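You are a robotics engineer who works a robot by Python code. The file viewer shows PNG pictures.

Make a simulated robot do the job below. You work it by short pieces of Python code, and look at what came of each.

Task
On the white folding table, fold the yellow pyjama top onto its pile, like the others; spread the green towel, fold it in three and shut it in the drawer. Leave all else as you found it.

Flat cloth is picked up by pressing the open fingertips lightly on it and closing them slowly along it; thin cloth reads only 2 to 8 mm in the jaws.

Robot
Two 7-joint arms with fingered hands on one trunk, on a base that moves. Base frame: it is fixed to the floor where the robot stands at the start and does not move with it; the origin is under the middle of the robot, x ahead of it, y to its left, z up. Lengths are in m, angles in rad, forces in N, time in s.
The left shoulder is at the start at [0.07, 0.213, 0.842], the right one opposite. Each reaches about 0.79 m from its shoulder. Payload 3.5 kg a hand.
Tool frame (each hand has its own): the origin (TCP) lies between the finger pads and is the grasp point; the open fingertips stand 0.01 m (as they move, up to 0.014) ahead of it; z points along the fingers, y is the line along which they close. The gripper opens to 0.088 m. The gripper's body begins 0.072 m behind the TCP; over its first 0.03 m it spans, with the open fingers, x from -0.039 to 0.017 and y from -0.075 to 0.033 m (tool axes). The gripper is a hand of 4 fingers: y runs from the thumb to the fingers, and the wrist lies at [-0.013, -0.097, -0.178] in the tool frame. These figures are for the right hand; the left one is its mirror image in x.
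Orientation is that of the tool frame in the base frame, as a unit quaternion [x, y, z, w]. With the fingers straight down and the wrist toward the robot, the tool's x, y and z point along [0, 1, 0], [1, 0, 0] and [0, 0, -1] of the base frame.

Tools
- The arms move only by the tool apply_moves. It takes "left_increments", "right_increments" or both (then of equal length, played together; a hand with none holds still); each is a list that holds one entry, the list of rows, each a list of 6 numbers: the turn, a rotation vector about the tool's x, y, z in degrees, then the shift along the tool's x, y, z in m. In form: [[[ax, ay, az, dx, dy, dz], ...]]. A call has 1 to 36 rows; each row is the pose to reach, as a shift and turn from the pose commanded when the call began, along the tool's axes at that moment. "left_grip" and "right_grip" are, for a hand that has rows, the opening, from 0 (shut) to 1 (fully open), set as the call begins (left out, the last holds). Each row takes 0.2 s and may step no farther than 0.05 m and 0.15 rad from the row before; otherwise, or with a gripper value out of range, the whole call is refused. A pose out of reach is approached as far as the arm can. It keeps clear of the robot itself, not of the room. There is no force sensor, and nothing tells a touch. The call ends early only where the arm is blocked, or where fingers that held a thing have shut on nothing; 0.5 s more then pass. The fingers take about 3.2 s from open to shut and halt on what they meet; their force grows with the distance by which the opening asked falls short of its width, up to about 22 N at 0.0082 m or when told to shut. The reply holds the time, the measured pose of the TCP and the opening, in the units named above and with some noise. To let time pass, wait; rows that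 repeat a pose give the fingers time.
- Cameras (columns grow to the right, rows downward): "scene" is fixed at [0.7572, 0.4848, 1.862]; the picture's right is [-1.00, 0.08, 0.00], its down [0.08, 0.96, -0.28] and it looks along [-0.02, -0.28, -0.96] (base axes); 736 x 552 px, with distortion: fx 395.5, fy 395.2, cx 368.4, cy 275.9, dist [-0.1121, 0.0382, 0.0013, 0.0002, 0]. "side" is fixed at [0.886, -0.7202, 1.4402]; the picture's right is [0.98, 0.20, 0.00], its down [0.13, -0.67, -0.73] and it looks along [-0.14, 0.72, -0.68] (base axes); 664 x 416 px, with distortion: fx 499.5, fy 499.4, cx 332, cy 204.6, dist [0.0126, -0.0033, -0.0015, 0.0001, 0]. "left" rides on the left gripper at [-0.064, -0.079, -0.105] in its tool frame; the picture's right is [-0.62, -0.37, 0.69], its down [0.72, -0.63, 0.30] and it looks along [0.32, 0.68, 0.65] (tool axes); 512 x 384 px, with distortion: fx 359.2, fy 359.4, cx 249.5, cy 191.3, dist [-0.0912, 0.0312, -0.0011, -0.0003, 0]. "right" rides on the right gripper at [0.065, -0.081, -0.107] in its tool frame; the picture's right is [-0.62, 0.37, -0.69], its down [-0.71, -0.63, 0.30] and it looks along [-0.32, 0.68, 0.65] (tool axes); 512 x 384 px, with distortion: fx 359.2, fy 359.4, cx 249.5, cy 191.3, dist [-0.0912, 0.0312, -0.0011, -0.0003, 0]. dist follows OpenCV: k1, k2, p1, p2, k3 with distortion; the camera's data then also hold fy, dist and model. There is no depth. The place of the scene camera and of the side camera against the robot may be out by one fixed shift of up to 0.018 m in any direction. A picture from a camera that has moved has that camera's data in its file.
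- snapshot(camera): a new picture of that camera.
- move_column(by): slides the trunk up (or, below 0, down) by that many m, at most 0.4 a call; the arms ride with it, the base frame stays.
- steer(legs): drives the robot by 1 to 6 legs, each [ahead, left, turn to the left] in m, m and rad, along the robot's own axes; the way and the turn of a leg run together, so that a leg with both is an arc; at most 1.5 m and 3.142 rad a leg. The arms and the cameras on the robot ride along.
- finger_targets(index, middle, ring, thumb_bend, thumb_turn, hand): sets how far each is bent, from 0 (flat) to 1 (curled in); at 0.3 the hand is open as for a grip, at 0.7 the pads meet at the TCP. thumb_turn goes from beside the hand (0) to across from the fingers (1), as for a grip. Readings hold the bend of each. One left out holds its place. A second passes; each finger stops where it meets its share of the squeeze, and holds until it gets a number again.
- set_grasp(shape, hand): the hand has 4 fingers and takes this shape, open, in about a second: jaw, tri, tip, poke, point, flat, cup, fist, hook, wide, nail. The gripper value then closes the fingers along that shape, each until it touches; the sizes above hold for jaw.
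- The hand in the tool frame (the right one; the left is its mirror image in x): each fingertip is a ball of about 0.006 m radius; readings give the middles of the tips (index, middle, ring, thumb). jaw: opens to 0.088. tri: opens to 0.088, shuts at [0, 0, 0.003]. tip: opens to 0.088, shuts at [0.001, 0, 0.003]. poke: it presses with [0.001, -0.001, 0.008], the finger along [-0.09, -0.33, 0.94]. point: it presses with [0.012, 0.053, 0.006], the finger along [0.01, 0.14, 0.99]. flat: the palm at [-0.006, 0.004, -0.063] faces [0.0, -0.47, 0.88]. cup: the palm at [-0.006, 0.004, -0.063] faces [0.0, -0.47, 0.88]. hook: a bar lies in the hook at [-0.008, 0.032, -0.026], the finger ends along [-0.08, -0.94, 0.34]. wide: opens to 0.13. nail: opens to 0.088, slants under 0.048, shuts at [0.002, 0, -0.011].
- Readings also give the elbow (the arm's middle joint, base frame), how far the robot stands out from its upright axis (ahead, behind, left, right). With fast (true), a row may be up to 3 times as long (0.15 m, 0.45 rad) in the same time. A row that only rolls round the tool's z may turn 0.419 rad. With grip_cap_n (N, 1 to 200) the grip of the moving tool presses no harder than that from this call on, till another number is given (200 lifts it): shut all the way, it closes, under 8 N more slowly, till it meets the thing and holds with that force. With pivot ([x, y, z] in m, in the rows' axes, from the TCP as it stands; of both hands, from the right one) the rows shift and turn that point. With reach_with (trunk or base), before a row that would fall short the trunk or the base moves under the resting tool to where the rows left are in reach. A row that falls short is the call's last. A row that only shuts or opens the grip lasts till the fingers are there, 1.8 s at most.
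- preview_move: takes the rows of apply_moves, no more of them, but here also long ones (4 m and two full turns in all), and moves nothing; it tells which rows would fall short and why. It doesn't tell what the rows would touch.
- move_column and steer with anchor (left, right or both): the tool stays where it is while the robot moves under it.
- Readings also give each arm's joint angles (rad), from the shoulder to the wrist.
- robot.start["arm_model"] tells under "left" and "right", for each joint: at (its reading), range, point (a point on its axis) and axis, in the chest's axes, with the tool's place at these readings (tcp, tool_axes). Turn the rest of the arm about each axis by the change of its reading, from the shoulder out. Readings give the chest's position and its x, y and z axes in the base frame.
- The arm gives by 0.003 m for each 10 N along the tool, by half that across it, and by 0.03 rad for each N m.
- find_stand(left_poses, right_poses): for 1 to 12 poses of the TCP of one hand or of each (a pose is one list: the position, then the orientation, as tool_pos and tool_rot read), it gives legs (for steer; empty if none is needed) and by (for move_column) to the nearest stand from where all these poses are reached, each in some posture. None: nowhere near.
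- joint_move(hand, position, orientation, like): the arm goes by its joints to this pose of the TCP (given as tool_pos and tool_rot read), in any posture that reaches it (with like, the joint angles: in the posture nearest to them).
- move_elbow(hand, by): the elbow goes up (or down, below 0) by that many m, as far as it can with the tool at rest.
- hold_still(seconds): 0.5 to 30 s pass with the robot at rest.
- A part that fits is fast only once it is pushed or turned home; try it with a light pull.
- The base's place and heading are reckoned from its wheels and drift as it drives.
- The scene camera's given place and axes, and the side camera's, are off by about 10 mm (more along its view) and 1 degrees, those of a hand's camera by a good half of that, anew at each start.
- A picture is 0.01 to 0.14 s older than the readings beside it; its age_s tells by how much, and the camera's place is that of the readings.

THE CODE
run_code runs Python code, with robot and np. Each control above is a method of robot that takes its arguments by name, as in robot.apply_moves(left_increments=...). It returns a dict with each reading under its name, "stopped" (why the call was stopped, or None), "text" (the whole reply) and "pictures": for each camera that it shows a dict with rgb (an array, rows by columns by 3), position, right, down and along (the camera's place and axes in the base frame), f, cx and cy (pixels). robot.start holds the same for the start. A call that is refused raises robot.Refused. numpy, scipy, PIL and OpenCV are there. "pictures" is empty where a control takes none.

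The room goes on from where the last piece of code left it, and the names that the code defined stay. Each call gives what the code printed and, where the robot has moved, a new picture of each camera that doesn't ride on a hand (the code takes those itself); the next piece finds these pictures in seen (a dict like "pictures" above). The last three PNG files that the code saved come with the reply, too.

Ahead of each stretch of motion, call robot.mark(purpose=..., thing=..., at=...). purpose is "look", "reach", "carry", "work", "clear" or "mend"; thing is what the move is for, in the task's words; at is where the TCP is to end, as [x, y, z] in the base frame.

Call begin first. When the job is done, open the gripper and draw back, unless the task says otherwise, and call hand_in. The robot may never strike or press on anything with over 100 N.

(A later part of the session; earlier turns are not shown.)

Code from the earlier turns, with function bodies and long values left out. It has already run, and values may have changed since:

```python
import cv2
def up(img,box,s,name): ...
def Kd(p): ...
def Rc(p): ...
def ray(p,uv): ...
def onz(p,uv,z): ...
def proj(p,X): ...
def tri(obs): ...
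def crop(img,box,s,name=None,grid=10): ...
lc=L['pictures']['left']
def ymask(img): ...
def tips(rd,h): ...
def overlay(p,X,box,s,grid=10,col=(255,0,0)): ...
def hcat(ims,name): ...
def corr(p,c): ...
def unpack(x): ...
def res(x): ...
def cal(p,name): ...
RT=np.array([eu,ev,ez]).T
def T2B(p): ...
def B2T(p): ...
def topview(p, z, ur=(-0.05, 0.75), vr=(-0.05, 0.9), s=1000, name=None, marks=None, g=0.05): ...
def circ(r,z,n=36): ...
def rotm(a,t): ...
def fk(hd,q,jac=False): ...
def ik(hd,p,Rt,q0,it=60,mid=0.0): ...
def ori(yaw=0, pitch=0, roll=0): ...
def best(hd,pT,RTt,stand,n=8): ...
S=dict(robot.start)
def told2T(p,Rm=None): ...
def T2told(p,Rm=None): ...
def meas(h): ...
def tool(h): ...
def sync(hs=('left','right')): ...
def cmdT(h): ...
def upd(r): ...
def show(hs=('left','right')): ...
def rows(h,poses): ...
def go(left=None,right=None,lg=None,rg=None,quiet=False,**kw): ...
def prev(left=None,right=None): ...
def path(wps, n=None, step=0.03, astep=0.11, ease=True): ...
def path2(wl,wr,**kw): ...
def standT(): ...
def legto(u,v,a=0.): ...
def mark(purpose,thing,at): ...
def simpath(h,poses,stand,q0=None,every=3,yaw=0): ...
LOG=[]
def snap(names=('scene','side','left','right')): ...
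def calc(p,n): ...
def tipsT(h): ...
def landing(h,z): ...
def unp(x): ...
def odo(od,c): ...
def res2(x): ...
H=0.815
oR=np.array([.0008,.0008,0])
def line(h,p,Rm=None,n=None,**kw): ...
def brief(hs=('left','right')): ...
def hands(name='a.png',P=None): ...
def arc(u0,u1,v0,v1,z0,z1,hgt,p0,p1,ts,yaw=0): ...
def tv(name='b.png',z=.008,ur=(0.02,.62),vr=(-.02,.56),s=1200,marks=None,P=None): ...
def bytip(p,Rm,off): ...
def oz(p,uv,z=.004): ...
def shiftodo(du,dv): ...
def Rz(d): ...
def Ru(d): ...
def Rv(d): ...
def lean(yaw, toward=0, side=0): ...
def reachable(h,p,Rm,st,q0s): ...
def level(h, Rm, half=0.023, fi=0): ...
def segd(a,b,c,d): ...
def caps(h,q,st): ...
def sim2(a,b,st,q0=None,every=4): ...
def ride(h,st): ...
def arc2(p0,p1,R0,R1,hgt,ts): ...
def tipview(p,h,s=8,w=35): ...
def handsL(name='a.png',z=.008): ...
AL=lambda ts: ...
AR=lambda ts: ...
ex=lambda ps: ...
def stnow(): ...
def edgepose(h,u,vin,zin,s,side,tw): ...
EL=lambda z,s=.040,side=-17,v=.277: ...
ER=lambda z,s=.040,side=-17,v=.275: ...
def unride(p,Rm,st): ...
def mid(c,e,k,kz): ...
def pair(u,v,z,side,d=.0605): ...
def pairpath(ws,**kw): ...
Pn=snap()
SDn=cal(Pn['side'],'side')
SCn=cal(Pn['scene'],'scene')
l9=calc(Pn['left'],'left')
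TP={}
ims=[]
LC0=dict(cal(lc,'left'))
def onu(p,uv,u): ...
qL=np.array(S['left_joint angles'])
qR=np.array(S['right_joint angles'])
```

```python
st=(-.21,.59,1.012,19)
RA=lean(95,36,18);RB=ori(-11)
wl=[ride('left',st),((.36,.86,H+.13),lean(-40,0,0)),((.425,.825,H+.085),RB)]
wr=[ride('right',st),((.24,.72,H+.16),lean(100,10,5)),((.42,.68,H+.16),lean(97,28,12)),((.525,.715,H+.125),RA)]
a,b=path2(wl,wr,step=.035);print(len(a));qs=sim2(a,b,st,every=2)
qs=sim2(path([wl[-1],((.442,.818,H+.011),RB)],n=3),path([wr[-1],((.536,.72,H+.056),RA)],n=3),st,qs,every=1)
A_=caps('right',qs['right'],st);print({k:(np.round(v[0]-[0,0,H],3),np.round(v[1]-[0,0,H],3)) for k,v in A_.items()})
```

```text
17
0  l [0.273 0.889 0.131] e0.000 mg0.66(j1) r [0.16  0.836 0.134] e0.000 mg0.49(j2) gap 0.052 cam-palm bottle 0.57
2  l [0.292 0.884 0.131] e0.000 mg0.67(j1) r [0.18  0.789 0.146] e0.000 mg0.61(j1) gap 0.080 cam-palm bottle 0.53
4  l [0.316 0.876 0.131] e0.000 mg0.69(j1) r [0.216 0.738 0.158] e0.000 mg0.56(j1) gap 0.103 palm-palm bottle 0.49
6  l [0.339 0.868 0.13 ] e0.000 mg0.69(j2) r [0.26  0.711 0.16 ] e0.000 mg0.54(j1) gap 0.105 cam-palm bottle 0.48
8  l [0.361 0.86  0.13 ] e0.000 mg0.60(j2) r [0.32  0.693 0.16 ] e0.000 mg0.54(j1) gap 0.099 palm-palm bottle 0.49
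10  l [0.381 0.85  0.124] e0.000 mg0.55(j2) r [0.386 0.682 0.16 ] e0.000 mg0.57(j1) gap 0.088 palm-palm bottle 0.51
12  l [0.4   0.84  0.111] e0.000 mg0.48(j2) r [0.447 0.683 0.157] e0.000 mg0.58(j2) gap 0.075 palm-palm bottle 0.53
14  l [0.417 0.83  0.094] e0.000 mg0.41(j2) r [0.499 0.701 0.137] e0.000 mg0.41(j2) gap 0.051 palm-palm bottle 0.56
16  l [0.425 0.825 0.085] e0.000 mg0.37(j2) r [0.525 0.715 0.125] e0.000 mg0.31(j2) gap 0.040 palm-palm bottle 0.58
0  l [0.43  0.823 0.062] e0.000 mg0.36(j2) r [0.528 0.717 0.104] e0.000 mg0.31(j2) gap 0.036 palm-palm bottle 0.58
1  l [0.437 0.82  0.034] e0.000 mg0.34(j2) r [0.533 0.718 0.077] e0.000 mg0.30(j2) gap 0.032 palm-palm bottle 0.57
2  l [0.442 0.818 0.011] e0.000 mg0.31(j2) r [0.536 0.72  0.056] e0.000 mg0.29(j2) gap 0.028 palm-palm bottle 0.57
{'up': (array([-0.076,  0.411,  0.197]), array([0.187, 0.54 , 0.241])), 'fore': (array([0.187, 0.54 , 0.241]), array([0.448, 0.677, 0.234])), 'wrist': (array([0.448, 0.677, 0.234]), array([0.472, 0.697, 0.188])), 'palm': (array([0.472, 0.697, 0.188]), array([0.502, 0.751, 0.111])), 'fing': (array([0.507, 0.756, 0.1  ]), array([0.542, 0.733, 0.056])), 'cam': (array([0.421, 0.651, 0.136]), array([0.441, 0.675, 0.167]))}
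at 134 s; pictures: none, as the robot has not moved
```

```python
mark('reach','green towel',(.525,.715,H+.125))
r=upd(robot.steer(legs=[legto(st[0],st[1],np.radians(st[3]))]));sync();print(r['stopped'],standT())
wl=[cmdT('left'),((.35,.86,H+.13),lean(-40,0,0)),((.41,.83,H+.08),RB)]
wr=[cmdT('right'),((.24,.72,H+.16),lean(100,10,5)),((.42,.68,H+.16),lean(97,28,12)),((.525,.705,H+.12),RA)]
a,b=path2(wl,wr,step=.035);r=prev(a,b)
if 'fall short' not in r['text']:
    go(a,b,lg=.36,rg=.45)
Pn=snap();hands();crop(Pn['side']['rgb'],(400,0,560,140),6,'c.png',20)
```

```text
None (np.float64(-0.21006187310299163), np.float64(0.5914409573812938), np.float64(0.33396033564478494))
every row is in reach
left fingertips at the last pose, as now bent (base frame): [[0.993, 0.524, 0.891], [0.997, 0.537, 0.892], [1.003, 0.55, 0.895], [0.955, 0.544, 0.892]]
right fingertips at the last pose, as now bent (base frame): [[1.067, 0.41, 0.923], [1.079, 0.411, 0.93], [1.089, 0.415, 0.94], [1.067, 0.372, 0.941]]
t 140.0 stopped None
left at [0.4098 0.8299 0.8952] dev mm [-0.2 -0.1  0.2] rot dev [ 0.1 -0.2  0.1] open 0.0304 bend [0.56, 0.55, 0.56, 0.56, 1.0]
    tips [[-0.0052, 0.0218, 0.0049], [0.0088, 0.0222, 0.0036], [0.0229, 0.0215, -0.0004], [0.0003, -0.0224, 0.0032]] q [2.185, 0.01, 0.609, 1.112, 0.339, -0.468, -0.585] elbow [0.0353 0.8883 1.162 ]
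right at [0.5249 0.7046 0.9346] dev mm [-0.1 -0.4 -0.4] rot dev [ 0.2  0.1 -0.1] open 0.0377 bend [0.52, 0.52, 0.52, 0.53, 1.0]
    tips [[0.0043, 0.0266, 0.0026], [-0.0092, 0.0252, 0.0039], [-0.0227, 0.026, 0.0], [-0.0002, -0.0262, 0.0019]] q [2.077, 0.003, 0.527, 0.682, 0.463, -0.771, -1.915] elbow [0.1817 0.5178 1.1329]
at 140 s; pictures: scene, side, a.png, c.png
```

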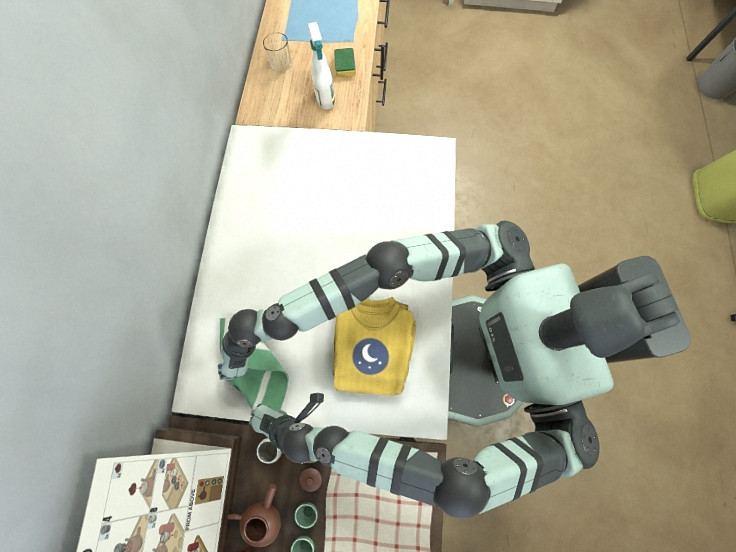

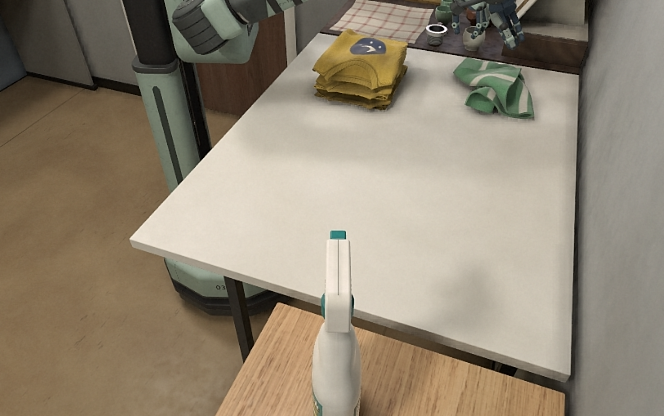

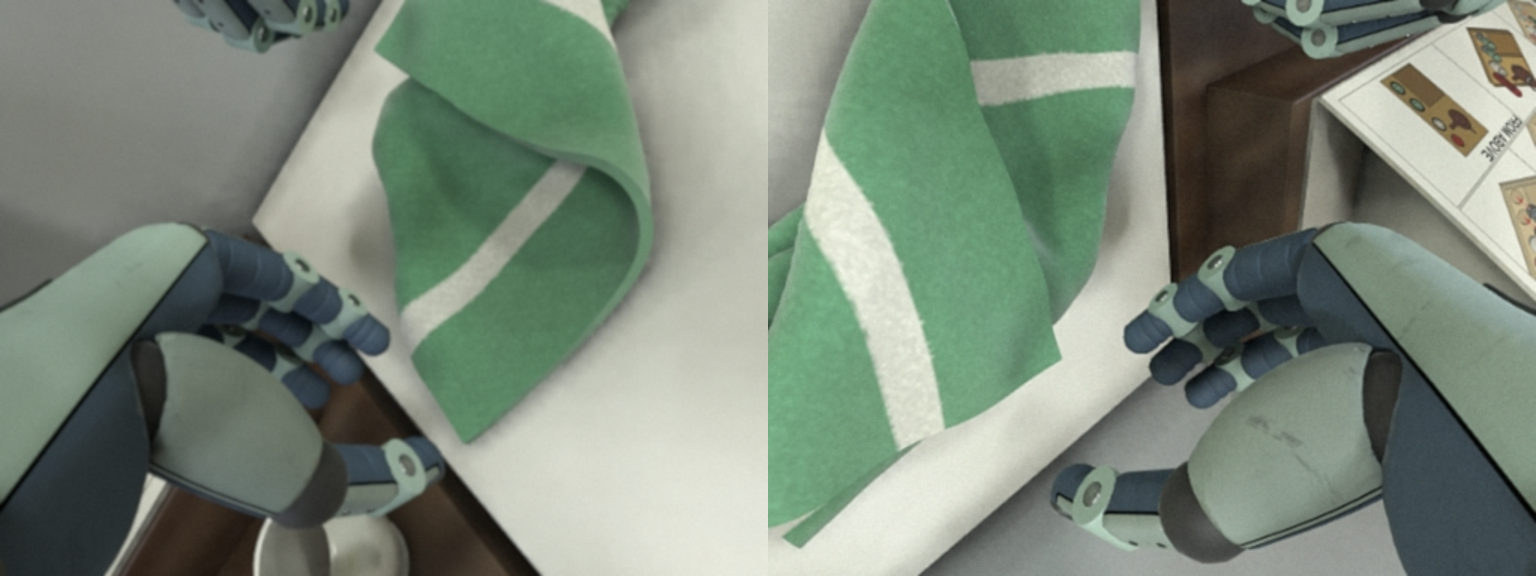

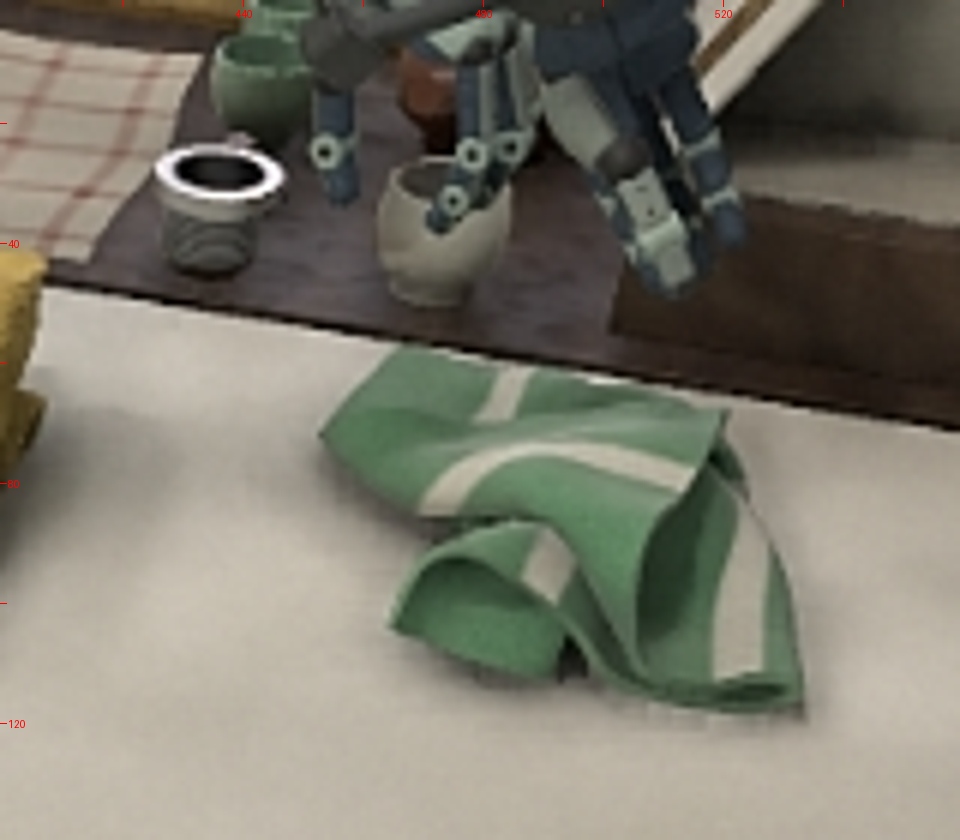

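```python
lA=calc(Pn['left'],'left');rA=calc(Pn['right'],'right');SDn=cal(Pn['side'],'side');SCo=cal(LOG[32][1]['scene'],'scene')
print('A',B2T(tri([(lA,(249.3,32)),(rA,(195.3,238.7))])[0])-[0,0,H],tri([(lA,(249.3,32)),(rA,(195.3,238.7))])[1],TP['A']-[0,0,H])
print('B',oz(lA,[(311.3,295.3)],.003),TP['B'],'corner',oz(lA,[(168,147.3)],0),'left edge',oz(lA,[(358,382),(245,247)],0),oz(rA,[(260,2),(268,180)],0),'far edge',oz(rA,[(82,382),(250,252)],0))
for n,o in dict(sB1=[(lA,(278,229)),(rA,(243.5,34))],sB2=[(lA,(266.5,212)),(rA,(245,58))],s1a=[(lA,(269,0)),(rA,(118,287))]).items():
    Xp,r=tri(o);print(n,B2T(Xp)-[0,0,H],r)
def curve3(pa,ca,pb,cb):
    cb=np.array(cb,float);t=np.linspace(0,len(cb)-1,300);d=np.c_[np.interp(t,range(len(cb)),cb[:,0]),np.interp(t,range(len(cb)),cb[:,1])]
    for uv in ca:
        rs=[tri([(pa,uv),(pb,x)]) for x in d[::2]];k=int(np.argmin([r[1][0] for r in rs]));print(uv,d[::2][k].round(),B2T(rs[k][0])-[0,0,H],rs[k][1])
crop(Pn['left']['rgb'],(230,0,450,200),5,'a.png',20);crop(Pn['right']['rgb'],(100,30,280,300),4,'b.png',20)
print('short edge');curve3(lA,[(260,42),(272,52),(300,70),(340,91),(375,104)],rA,[(195.3,238.7),(190,215),(180,175),(167,135),(148,92),(136,48),(127,20),(120,0)])
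print('lower silhouette');curve3(lA,[(262,60),(253,76),(248.5,98),(256,135),(263,170)],SCo,[(224,365),(222.5,369),(223.5,375),(227,381),(232,385),(240,391),(246,400),(251,408)])
```

```text
A [0.5576 0.7261 0.0599] [0.0007, 0.0007] [0.558  0.7224 0.0604]
B [[0.4228 0.8478 0.818 ]] [0.4216 0.8447 0.8216] corner [[0.6946 0.8632 0.815 ]] left edge [[0.3696 0.8617 0.815 ]
 [0.4968 0.8643 0.815 ]] [[0.4512 0.8619 0.815 ]
 [0.6138 0.8608 0.815 ]] far edge [[0.6783 0.6325 0.815 ]
 [0.6886 0.8263 0.815 ]]
sB1 [0.4672 0.8299 0.0125] [0.001, 0.001]
sB2 [0.4827 0.8265 0.0154] [0.0009, 0.0009]
s1a [0.5871 0.685  0.0364] [0.0088, 0.0088]
short edge
(260, 42) [191. 221.] [0.5478 0.7288 0.0543] [0.0001, 0.0001]
(272, 52) [186. 199.] [0.5347 0.7313 0.0496] [0.0002, 0.0002]
(300, 70) [172. 150.] [0.5054 0.7339 0.0422] [0.0, 0.0]
(340, 91) [148.  93.] [0.4741 0.7339 0.0314] [0.0001, 0.0001]
(375, 104) [133.  37.] [0.4455 0.7327 0.0309] [0.0, 0.0]
lower silhouette
(262, 60) [223. 367.] [0.5699 0.7346 0.0308] [0.0, 0.0]
(253, 76) [223. 374.] [0.5662 0.7497 0.0324] [0.0001, 0.0001]
(248.5, 98) [227. 381.] [0.5534 0.7666 0.0331] [0.0001, 0.0001]
(256, 135) [240. 391.] [0.5168 0.7865 0.035 ] [0.0001, 0.0001]
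(263, 170) [245. 399.] [0.5044 0.8047 0.0219] [0.0001, 0.0001]
at 140 s; pictures: a.png, b.png
```

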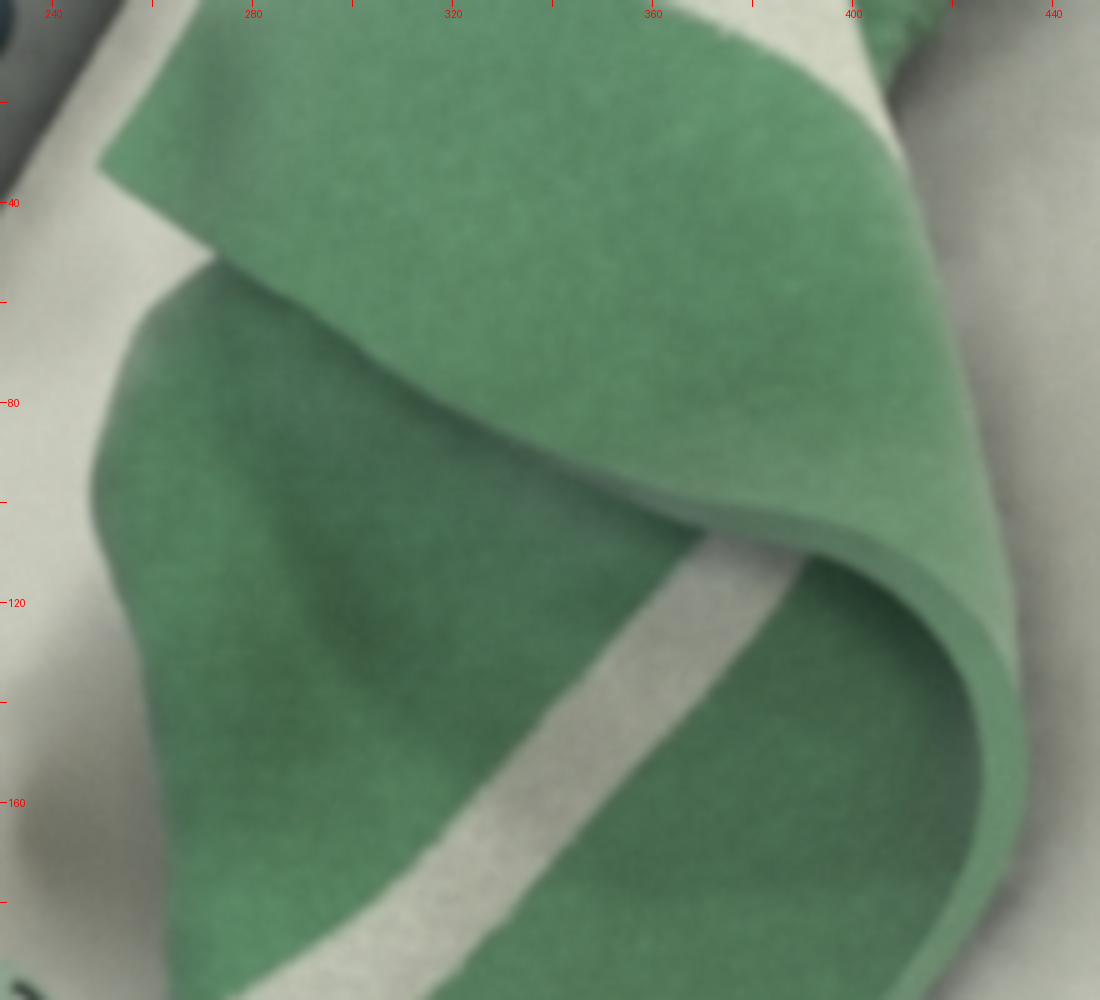

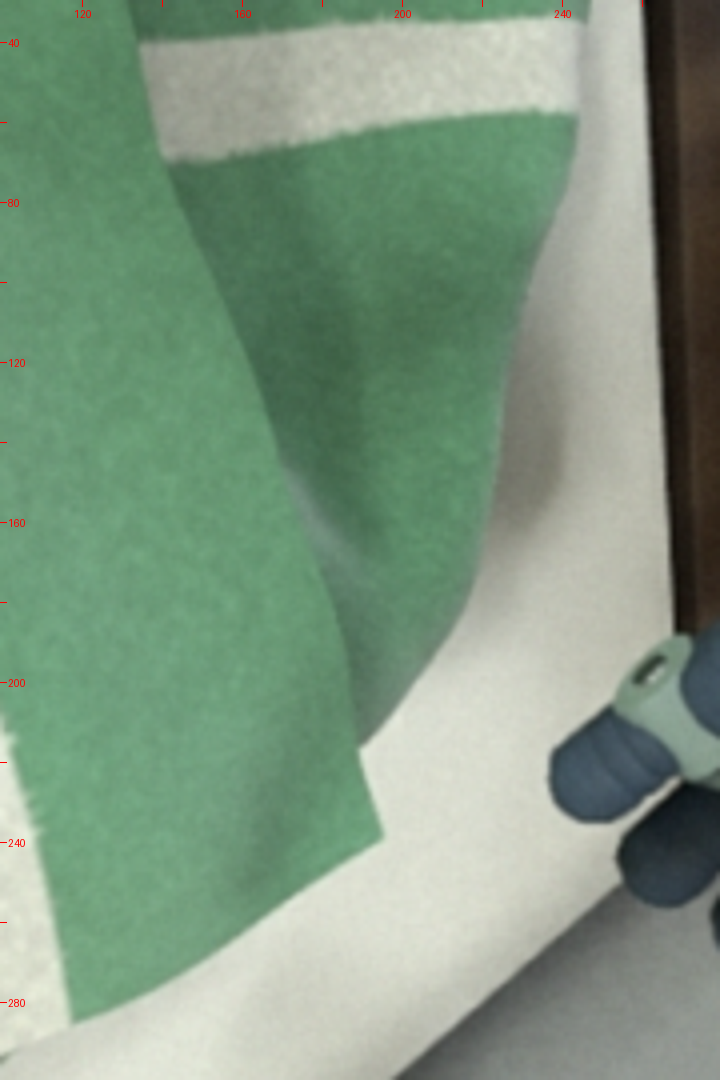

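```python
def Apose(p,s): return bytip((p[0],p[1],H+p[2]),RA,(.005,s/2,.0035))
mark('reach','green towel',Apose((.539,.747,.0455),.051)[0])
b=path([cmdT('right'),Apose((.538,.752,.075),.051),Apose((.539,.748,.0455),.051)],step=.014)
sim2([cmdT('left')],b,stnow(),every=3);r=prev(right=b)
go(right=b,quiet=True);brief(['right']);print(tipsT('right')-[0,0,H])
Pn=snap();hcat([crop(Pn['left']['rgb'],(150,0,350,160),4,None,20),crop(Pn['right']['rgb'],(130,150,350,384),3,None,20)],'a.png');crop(Pn['side']['rgb'],(470,30,560,110),9,'c.png',20)
```

```text
0  l [0.41 0.83 0.08] e0.000 mg0.40(j2) r [0.529 0.711 0.116] e0.000 mg0.32(j2) gap 0.057 palm-palm bottle 0.58
3  l [0.41 0.83 0.08] e0.000 mg0.42(j2) r [0.542 0.73  0.09 ] e0.012 mg0.29(j2) gap 0.045 palm-palm bottle 0.58
6  l [0.41 0.83 0.08] e0.000 mg0.44(j2) r [0.543 0.726 0.06 ] e0.006 mg0.12(j4) gap 0.056 palm-palm bottle 0.58
every row is in reach
right fingertips at the last pose, as now bent (base frame): [[1.089, 0.434, 0.861], [1.101, 0.434, 0.868], [1.11, 0.438, 0.878], [1.088, 0.385, 0.882]]
right cmd z-H 0.0599 dev [-0.2 -0.1 -0. ] rot [-0.   0.2 -0.2] open 0.0377 tips z [2.6 3.9 0.  1.9] y [ 26.6  25.2  26.  -26.2] chest 1.011
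[[0.5388 0.7494 0.0461]
 [0.5506 0.7513 0.0528]
 [0.5591 0.7565 0.0626]
 [0.5456 0.7015 0.0679]]
at 143 s; pictures: scene, side, a.png, c.png
```

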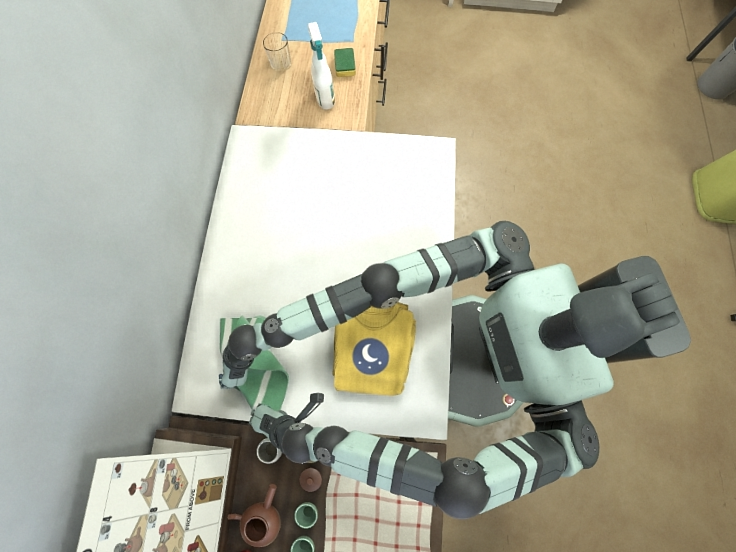

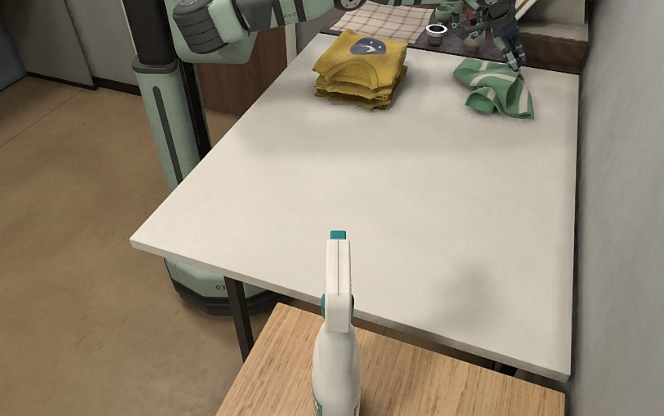

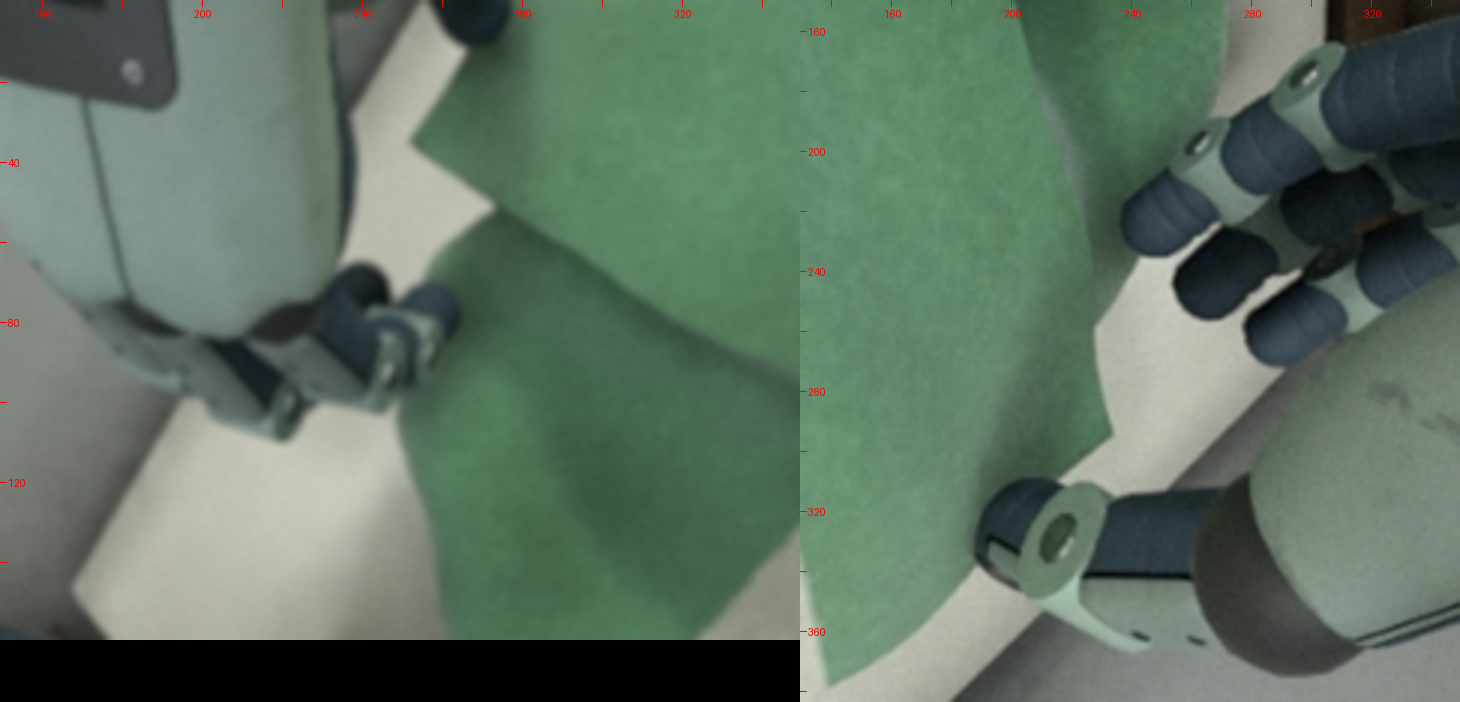

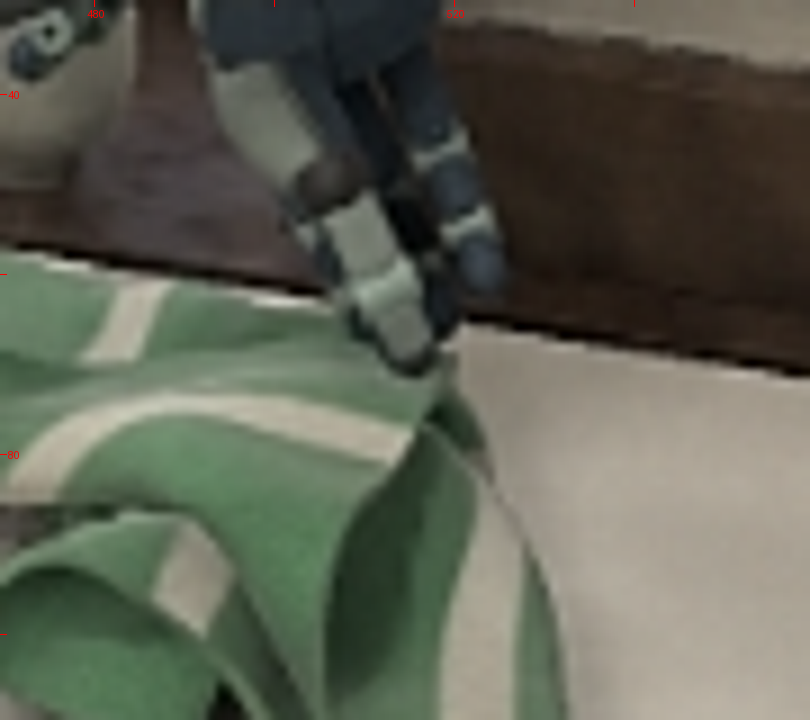

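```python
lB=calc(Pn['left'],'left');rB=calc(Pn['right'],'right')
print(proj(lB,T2B(tipsT('right'))+oR))
for n,o in dict(index=[(lB,(257,77.5)),(rB,(248,223))],middle=[(lB,(239.5,72)),(rB,(266,244))],thumb=[(lB,(267,2)),(rB,(204,325))],A=[(lB,(251.5,35)),(rB,(234,294.5))]).items():
    Xp,r=tri(o);print(n,B2T(Xp)-[0,0,H],r)
curve3(lB,[(260,42),(272,51),(286,60),(300,69)],rB,[(234,294.5),(229,275),(227.3,259),(226,240),(222,215),(216,195),(209,175),(203,150)])
```

```text
[[257.003   76.0774]
 [241.846   69.9728]
 [223.5552  66.6755]
 [268.2453  -1.7053]]
index [0.5404 0.7509 0.0441] [0.0006, 0.0006]
middle [0.5523 0.7542 0.052 ] [0.0008, 0.0008]
thumb [0.5509 0.7033 0.0635] [0.001, 0.001]
A [0.5603 0.7263 0.0558] [0.0004, 0.0004]
(260, 42) [229. 276.] [0.5515 0.7279 0.052 ] [0.0, 0.0]
(272, 51) [226. 244.] [0.5342 0.7306 0.0501] [0.0, 0.0]
(286, 60) [220. 209.] [0.5174 0.7323 0.0475] [0.0, 0.0]
(300, 69) [210. 179.] [0.505  0.7333 0.0429] [0.0, 0.0]
at 143 s; pictures: none, as the robot has not moved
```

```python
RA2=lean(95,38,23)
def Ap2(p,s): return bytip((p[0],p[1],H+p[2]),RA2,(.005,s/2,.0035))
mark('reach','green towel',Ap2((.532,.716,.046),.013)[0])
b=path([cmdT('right'),Ap2((.534,.742,.0455),.051),Ap2((.533,.722,.0455),.051)],n=6)
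r=prev(right=b)
go(right=b,quiet=True);brief(['right'])
Pn=snap();hcat([crop(Pn['left']['rgb'],(150,0,350,160),4,None,20),crop(Pn['right']['rgb'],(130,150,350,384),3,None,20)],'b.png')
```

```text
every row is in reach
right fingertips at the last pose, as now bent (base frame): [[1.078, 0.409, 0.861], [1.09, 0.411, 0.868], [1.1, 0.416, 0.878], [1.078, 0.363, 0.886]]
right cmd z-H 0.0619 dev [-0.3  0.1  0.1] rot [ 0.4  0.1 -0.1] open 0.0378 tips z [2.6 3.9 0.  1.9] y [ 26.6  25.2  26.  -26.2] chest 1.011
at 145 s; pictures: scene, side, b.png
```

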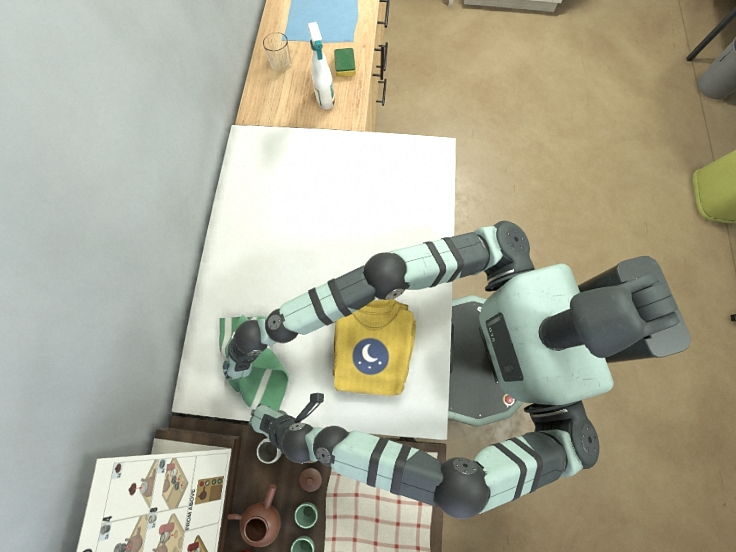

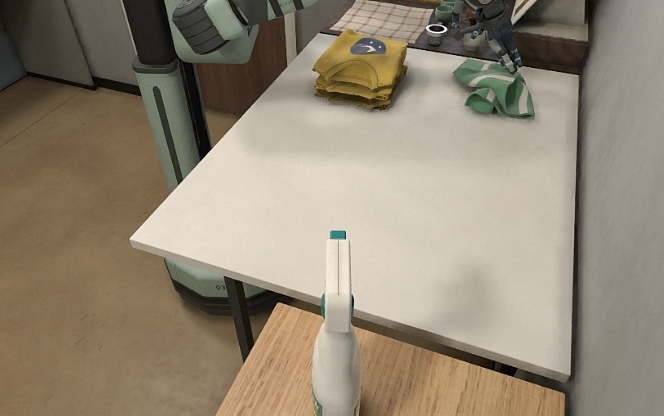

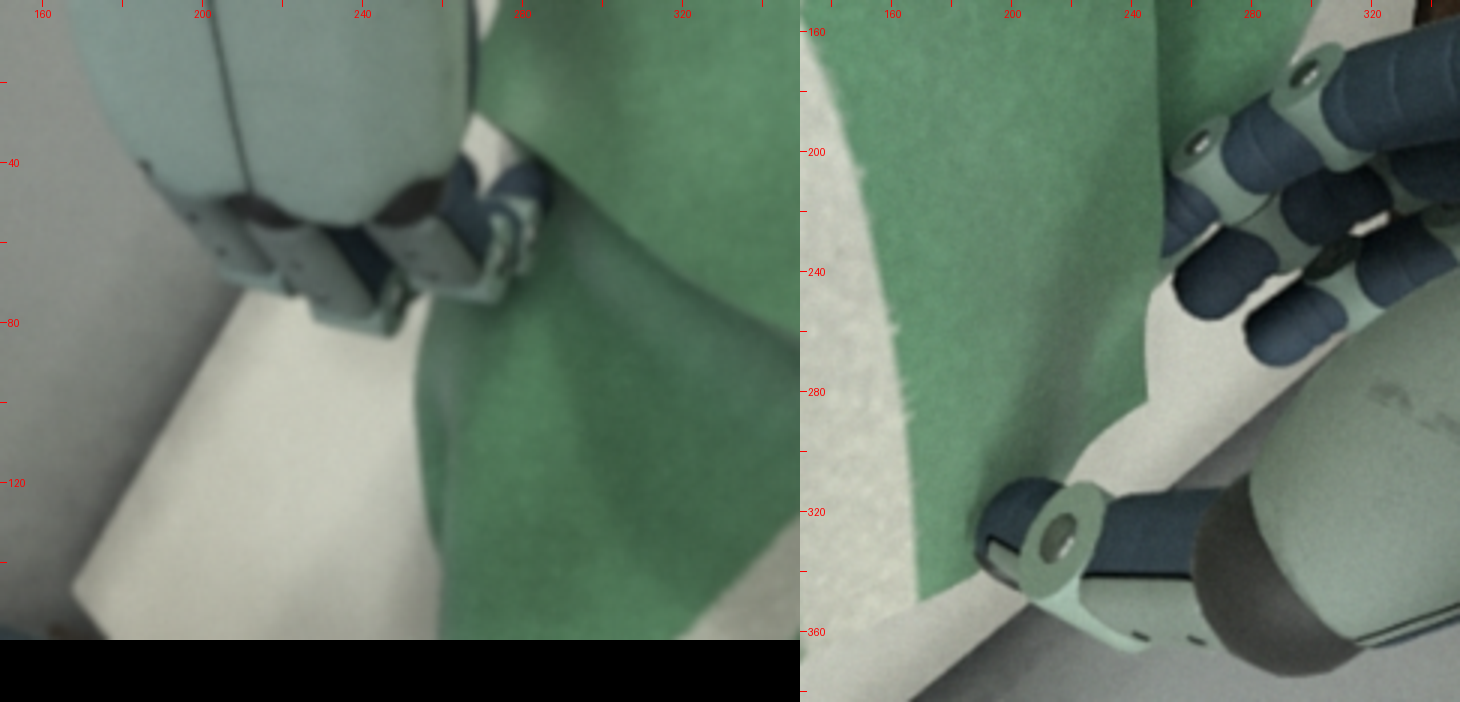

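```python
lB=calc(Pn['left'],'left');rB=calc(Pn['right'],'right')
print(tipsT('right')-[0,0,H])
for n,o in dict(index=[(lB,(279,47)),(rB,(248,223))],A=[(lB,(261,24)),(rB,(245,284))]).items():
    Xp,r=tri(o);print(n,B2T(Xp)-[0,0,H],r)
curve3(rB,[(245,284),(244,265),(246,245),(250,235),(250,215),(248.5,185),(248,155)],lB,[(250,17),(268,28),(284,39),(300,53),(316,68),(334,78),(350,86)])
print(B2T(tri([(cal(Pn['side'],'side'),(519,71)),(rB,(245,284))])[0])-[0,0,H])
crop(Pn['side']['rgb'],(470,30,560,125),9,'c.png',20)
```

```text
[[0.5326 0.7237 0.0463]
 [0.5441 0.7263 0.0531]
 [0.5523 0.7325 0.0628]
 [0.5393 0.6779 0.0721]]
index [0.5352 0.7249 0.0447] [0.0012, 0.0012]
A [0.5655 0.7145 0.051 ] [0.0003, 0.0003]
(245, 284) [262.  24.] [0.5651 0.7144 0.0509] [0.0001, 0.0001]
(244, 265) [270.  29.] [0.5532 0.716  0.0493] [0.0001, 0.0001]
(246, 245) [278.  35.] [0.5408 0.7181 0.0491] [0.0, 0.0]
(250, 235) [280.  36.] [0.534  0.7194 0.0508] [0.0, 0.0]
(250, 215) [288.  42.] [0.524  0.7214 0.0493] [0.0, 0.0]
(248.5, 185) [300.  53.] [0.5107 0.7244 0.0456] [0.0001, 0.0001]
(248, 155) [311.  63.] [0.4981 0.7275 0.0429] [0.0001, 0.0001]
[0.5539 0.7089 0.0582]
at 145 s; pictures: c.png
```

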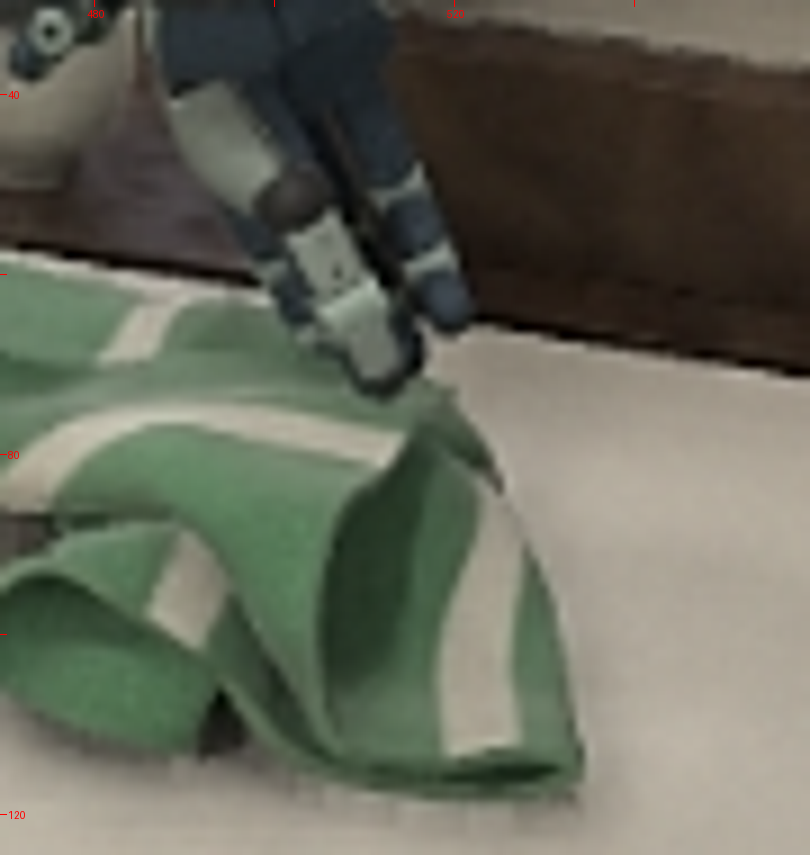

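```python
b=path([cmdT('right'),Ap2((.535,.724,.0412),.051),Ap2((.536,.710,.0412),.051)],n=5)
go(right=b,quiet=True)
Pn=snap();hcat([crop(Pn['left']['rgb'],(170,0,370,160),4,None,20),crop(Pn['right']['rgb'],(130,150,350,384),3,None,20)],'a.png')
```

```text
at 146 s; pictures: scene, side, a.png
```

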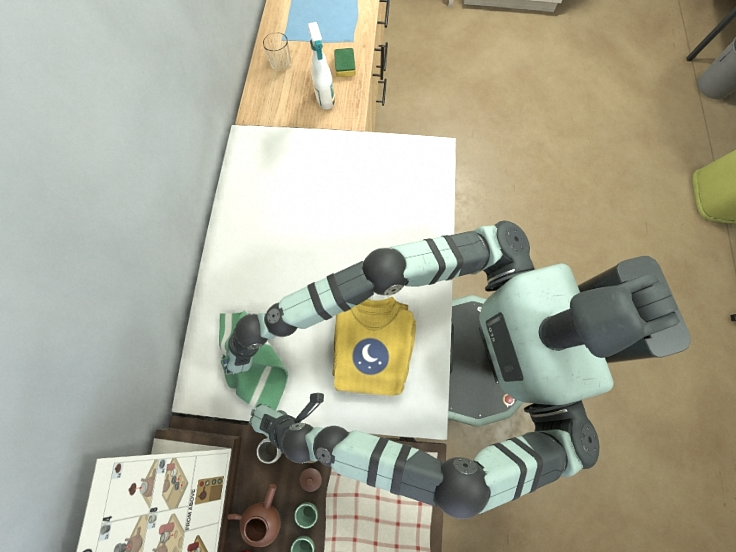

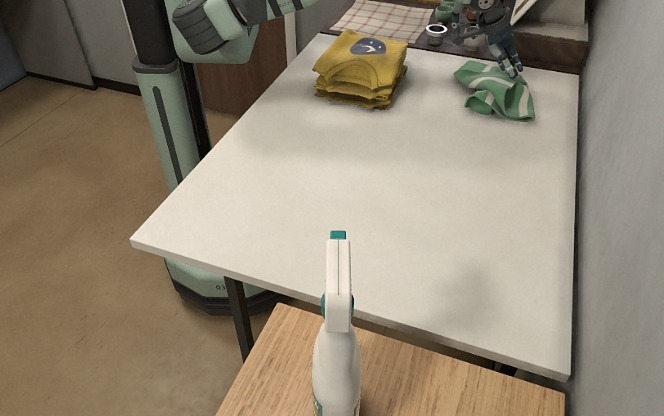

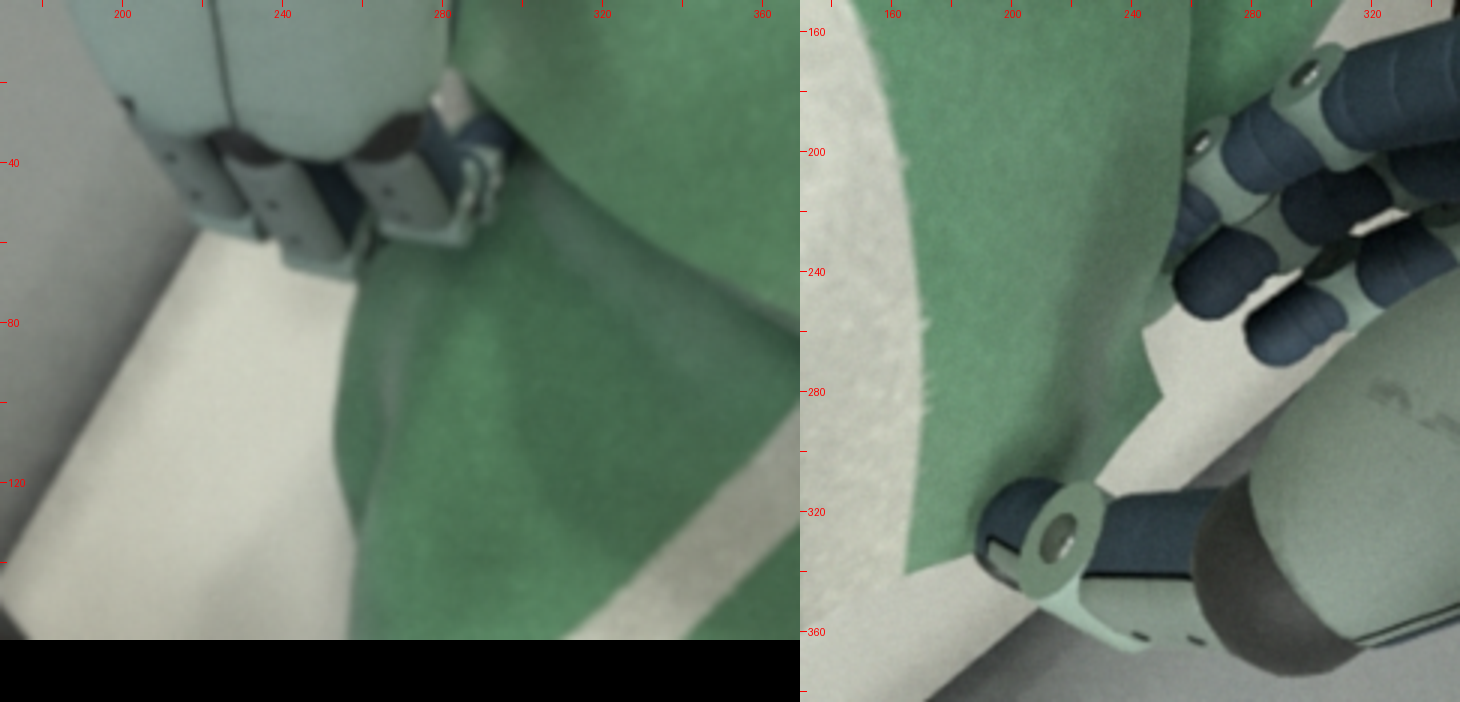

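```python
ss=[.046,.040,.035,.029,.024,.018,.013,.013,.013];zz=[.0415,.042,.0425,.043,.0435,.044,.044,.044,.044]
go(right=[Ap2((.536,.710,z),s) for s,z in zip(ss,zz)],rg=0,quiet=True);brief(['right'])
Pn=snap();hcat([crop(Pn['left']['rgb'],(170,0,370,160),4,None,20),crop(Pn['right']['rgb'],(130,150,350,384),3,None,20)],'a.png')
c=cmdT('right')
mark('work','green towel',c[0]+[-.025,-.03,.05])
b=path([c,(c[0]+[-.025,-.03,.05],lean(90,30,10))],step=.012)
go(right=b,quiet=True);brief(['right'])
Pn=snap();hands('b.png');crop(Pn['side']['rgb'],(440,10,560,130),7,'c.png',20)
```

```text
right cmd z-H 0.0520 dev [-0.4 -0.2 -0.1] rot [ 0.4  0.1 -0.1] open 0.0 tips z [3.3 3.4 1.1 2. ] y [ 0.9  0.  -1.   0. ] chest 1.011
right cmd z-H 0.1020 dev [-0.1 -1.  -0. ] rot [0.2 0.1 0.1] open 0.0 tips z [2.9 4.5 0.  1.8] y [3.  2.  0.2 0. ] chest 1.011
at 153 s; pictures: scene, side, a.png, b.png, c.png
```

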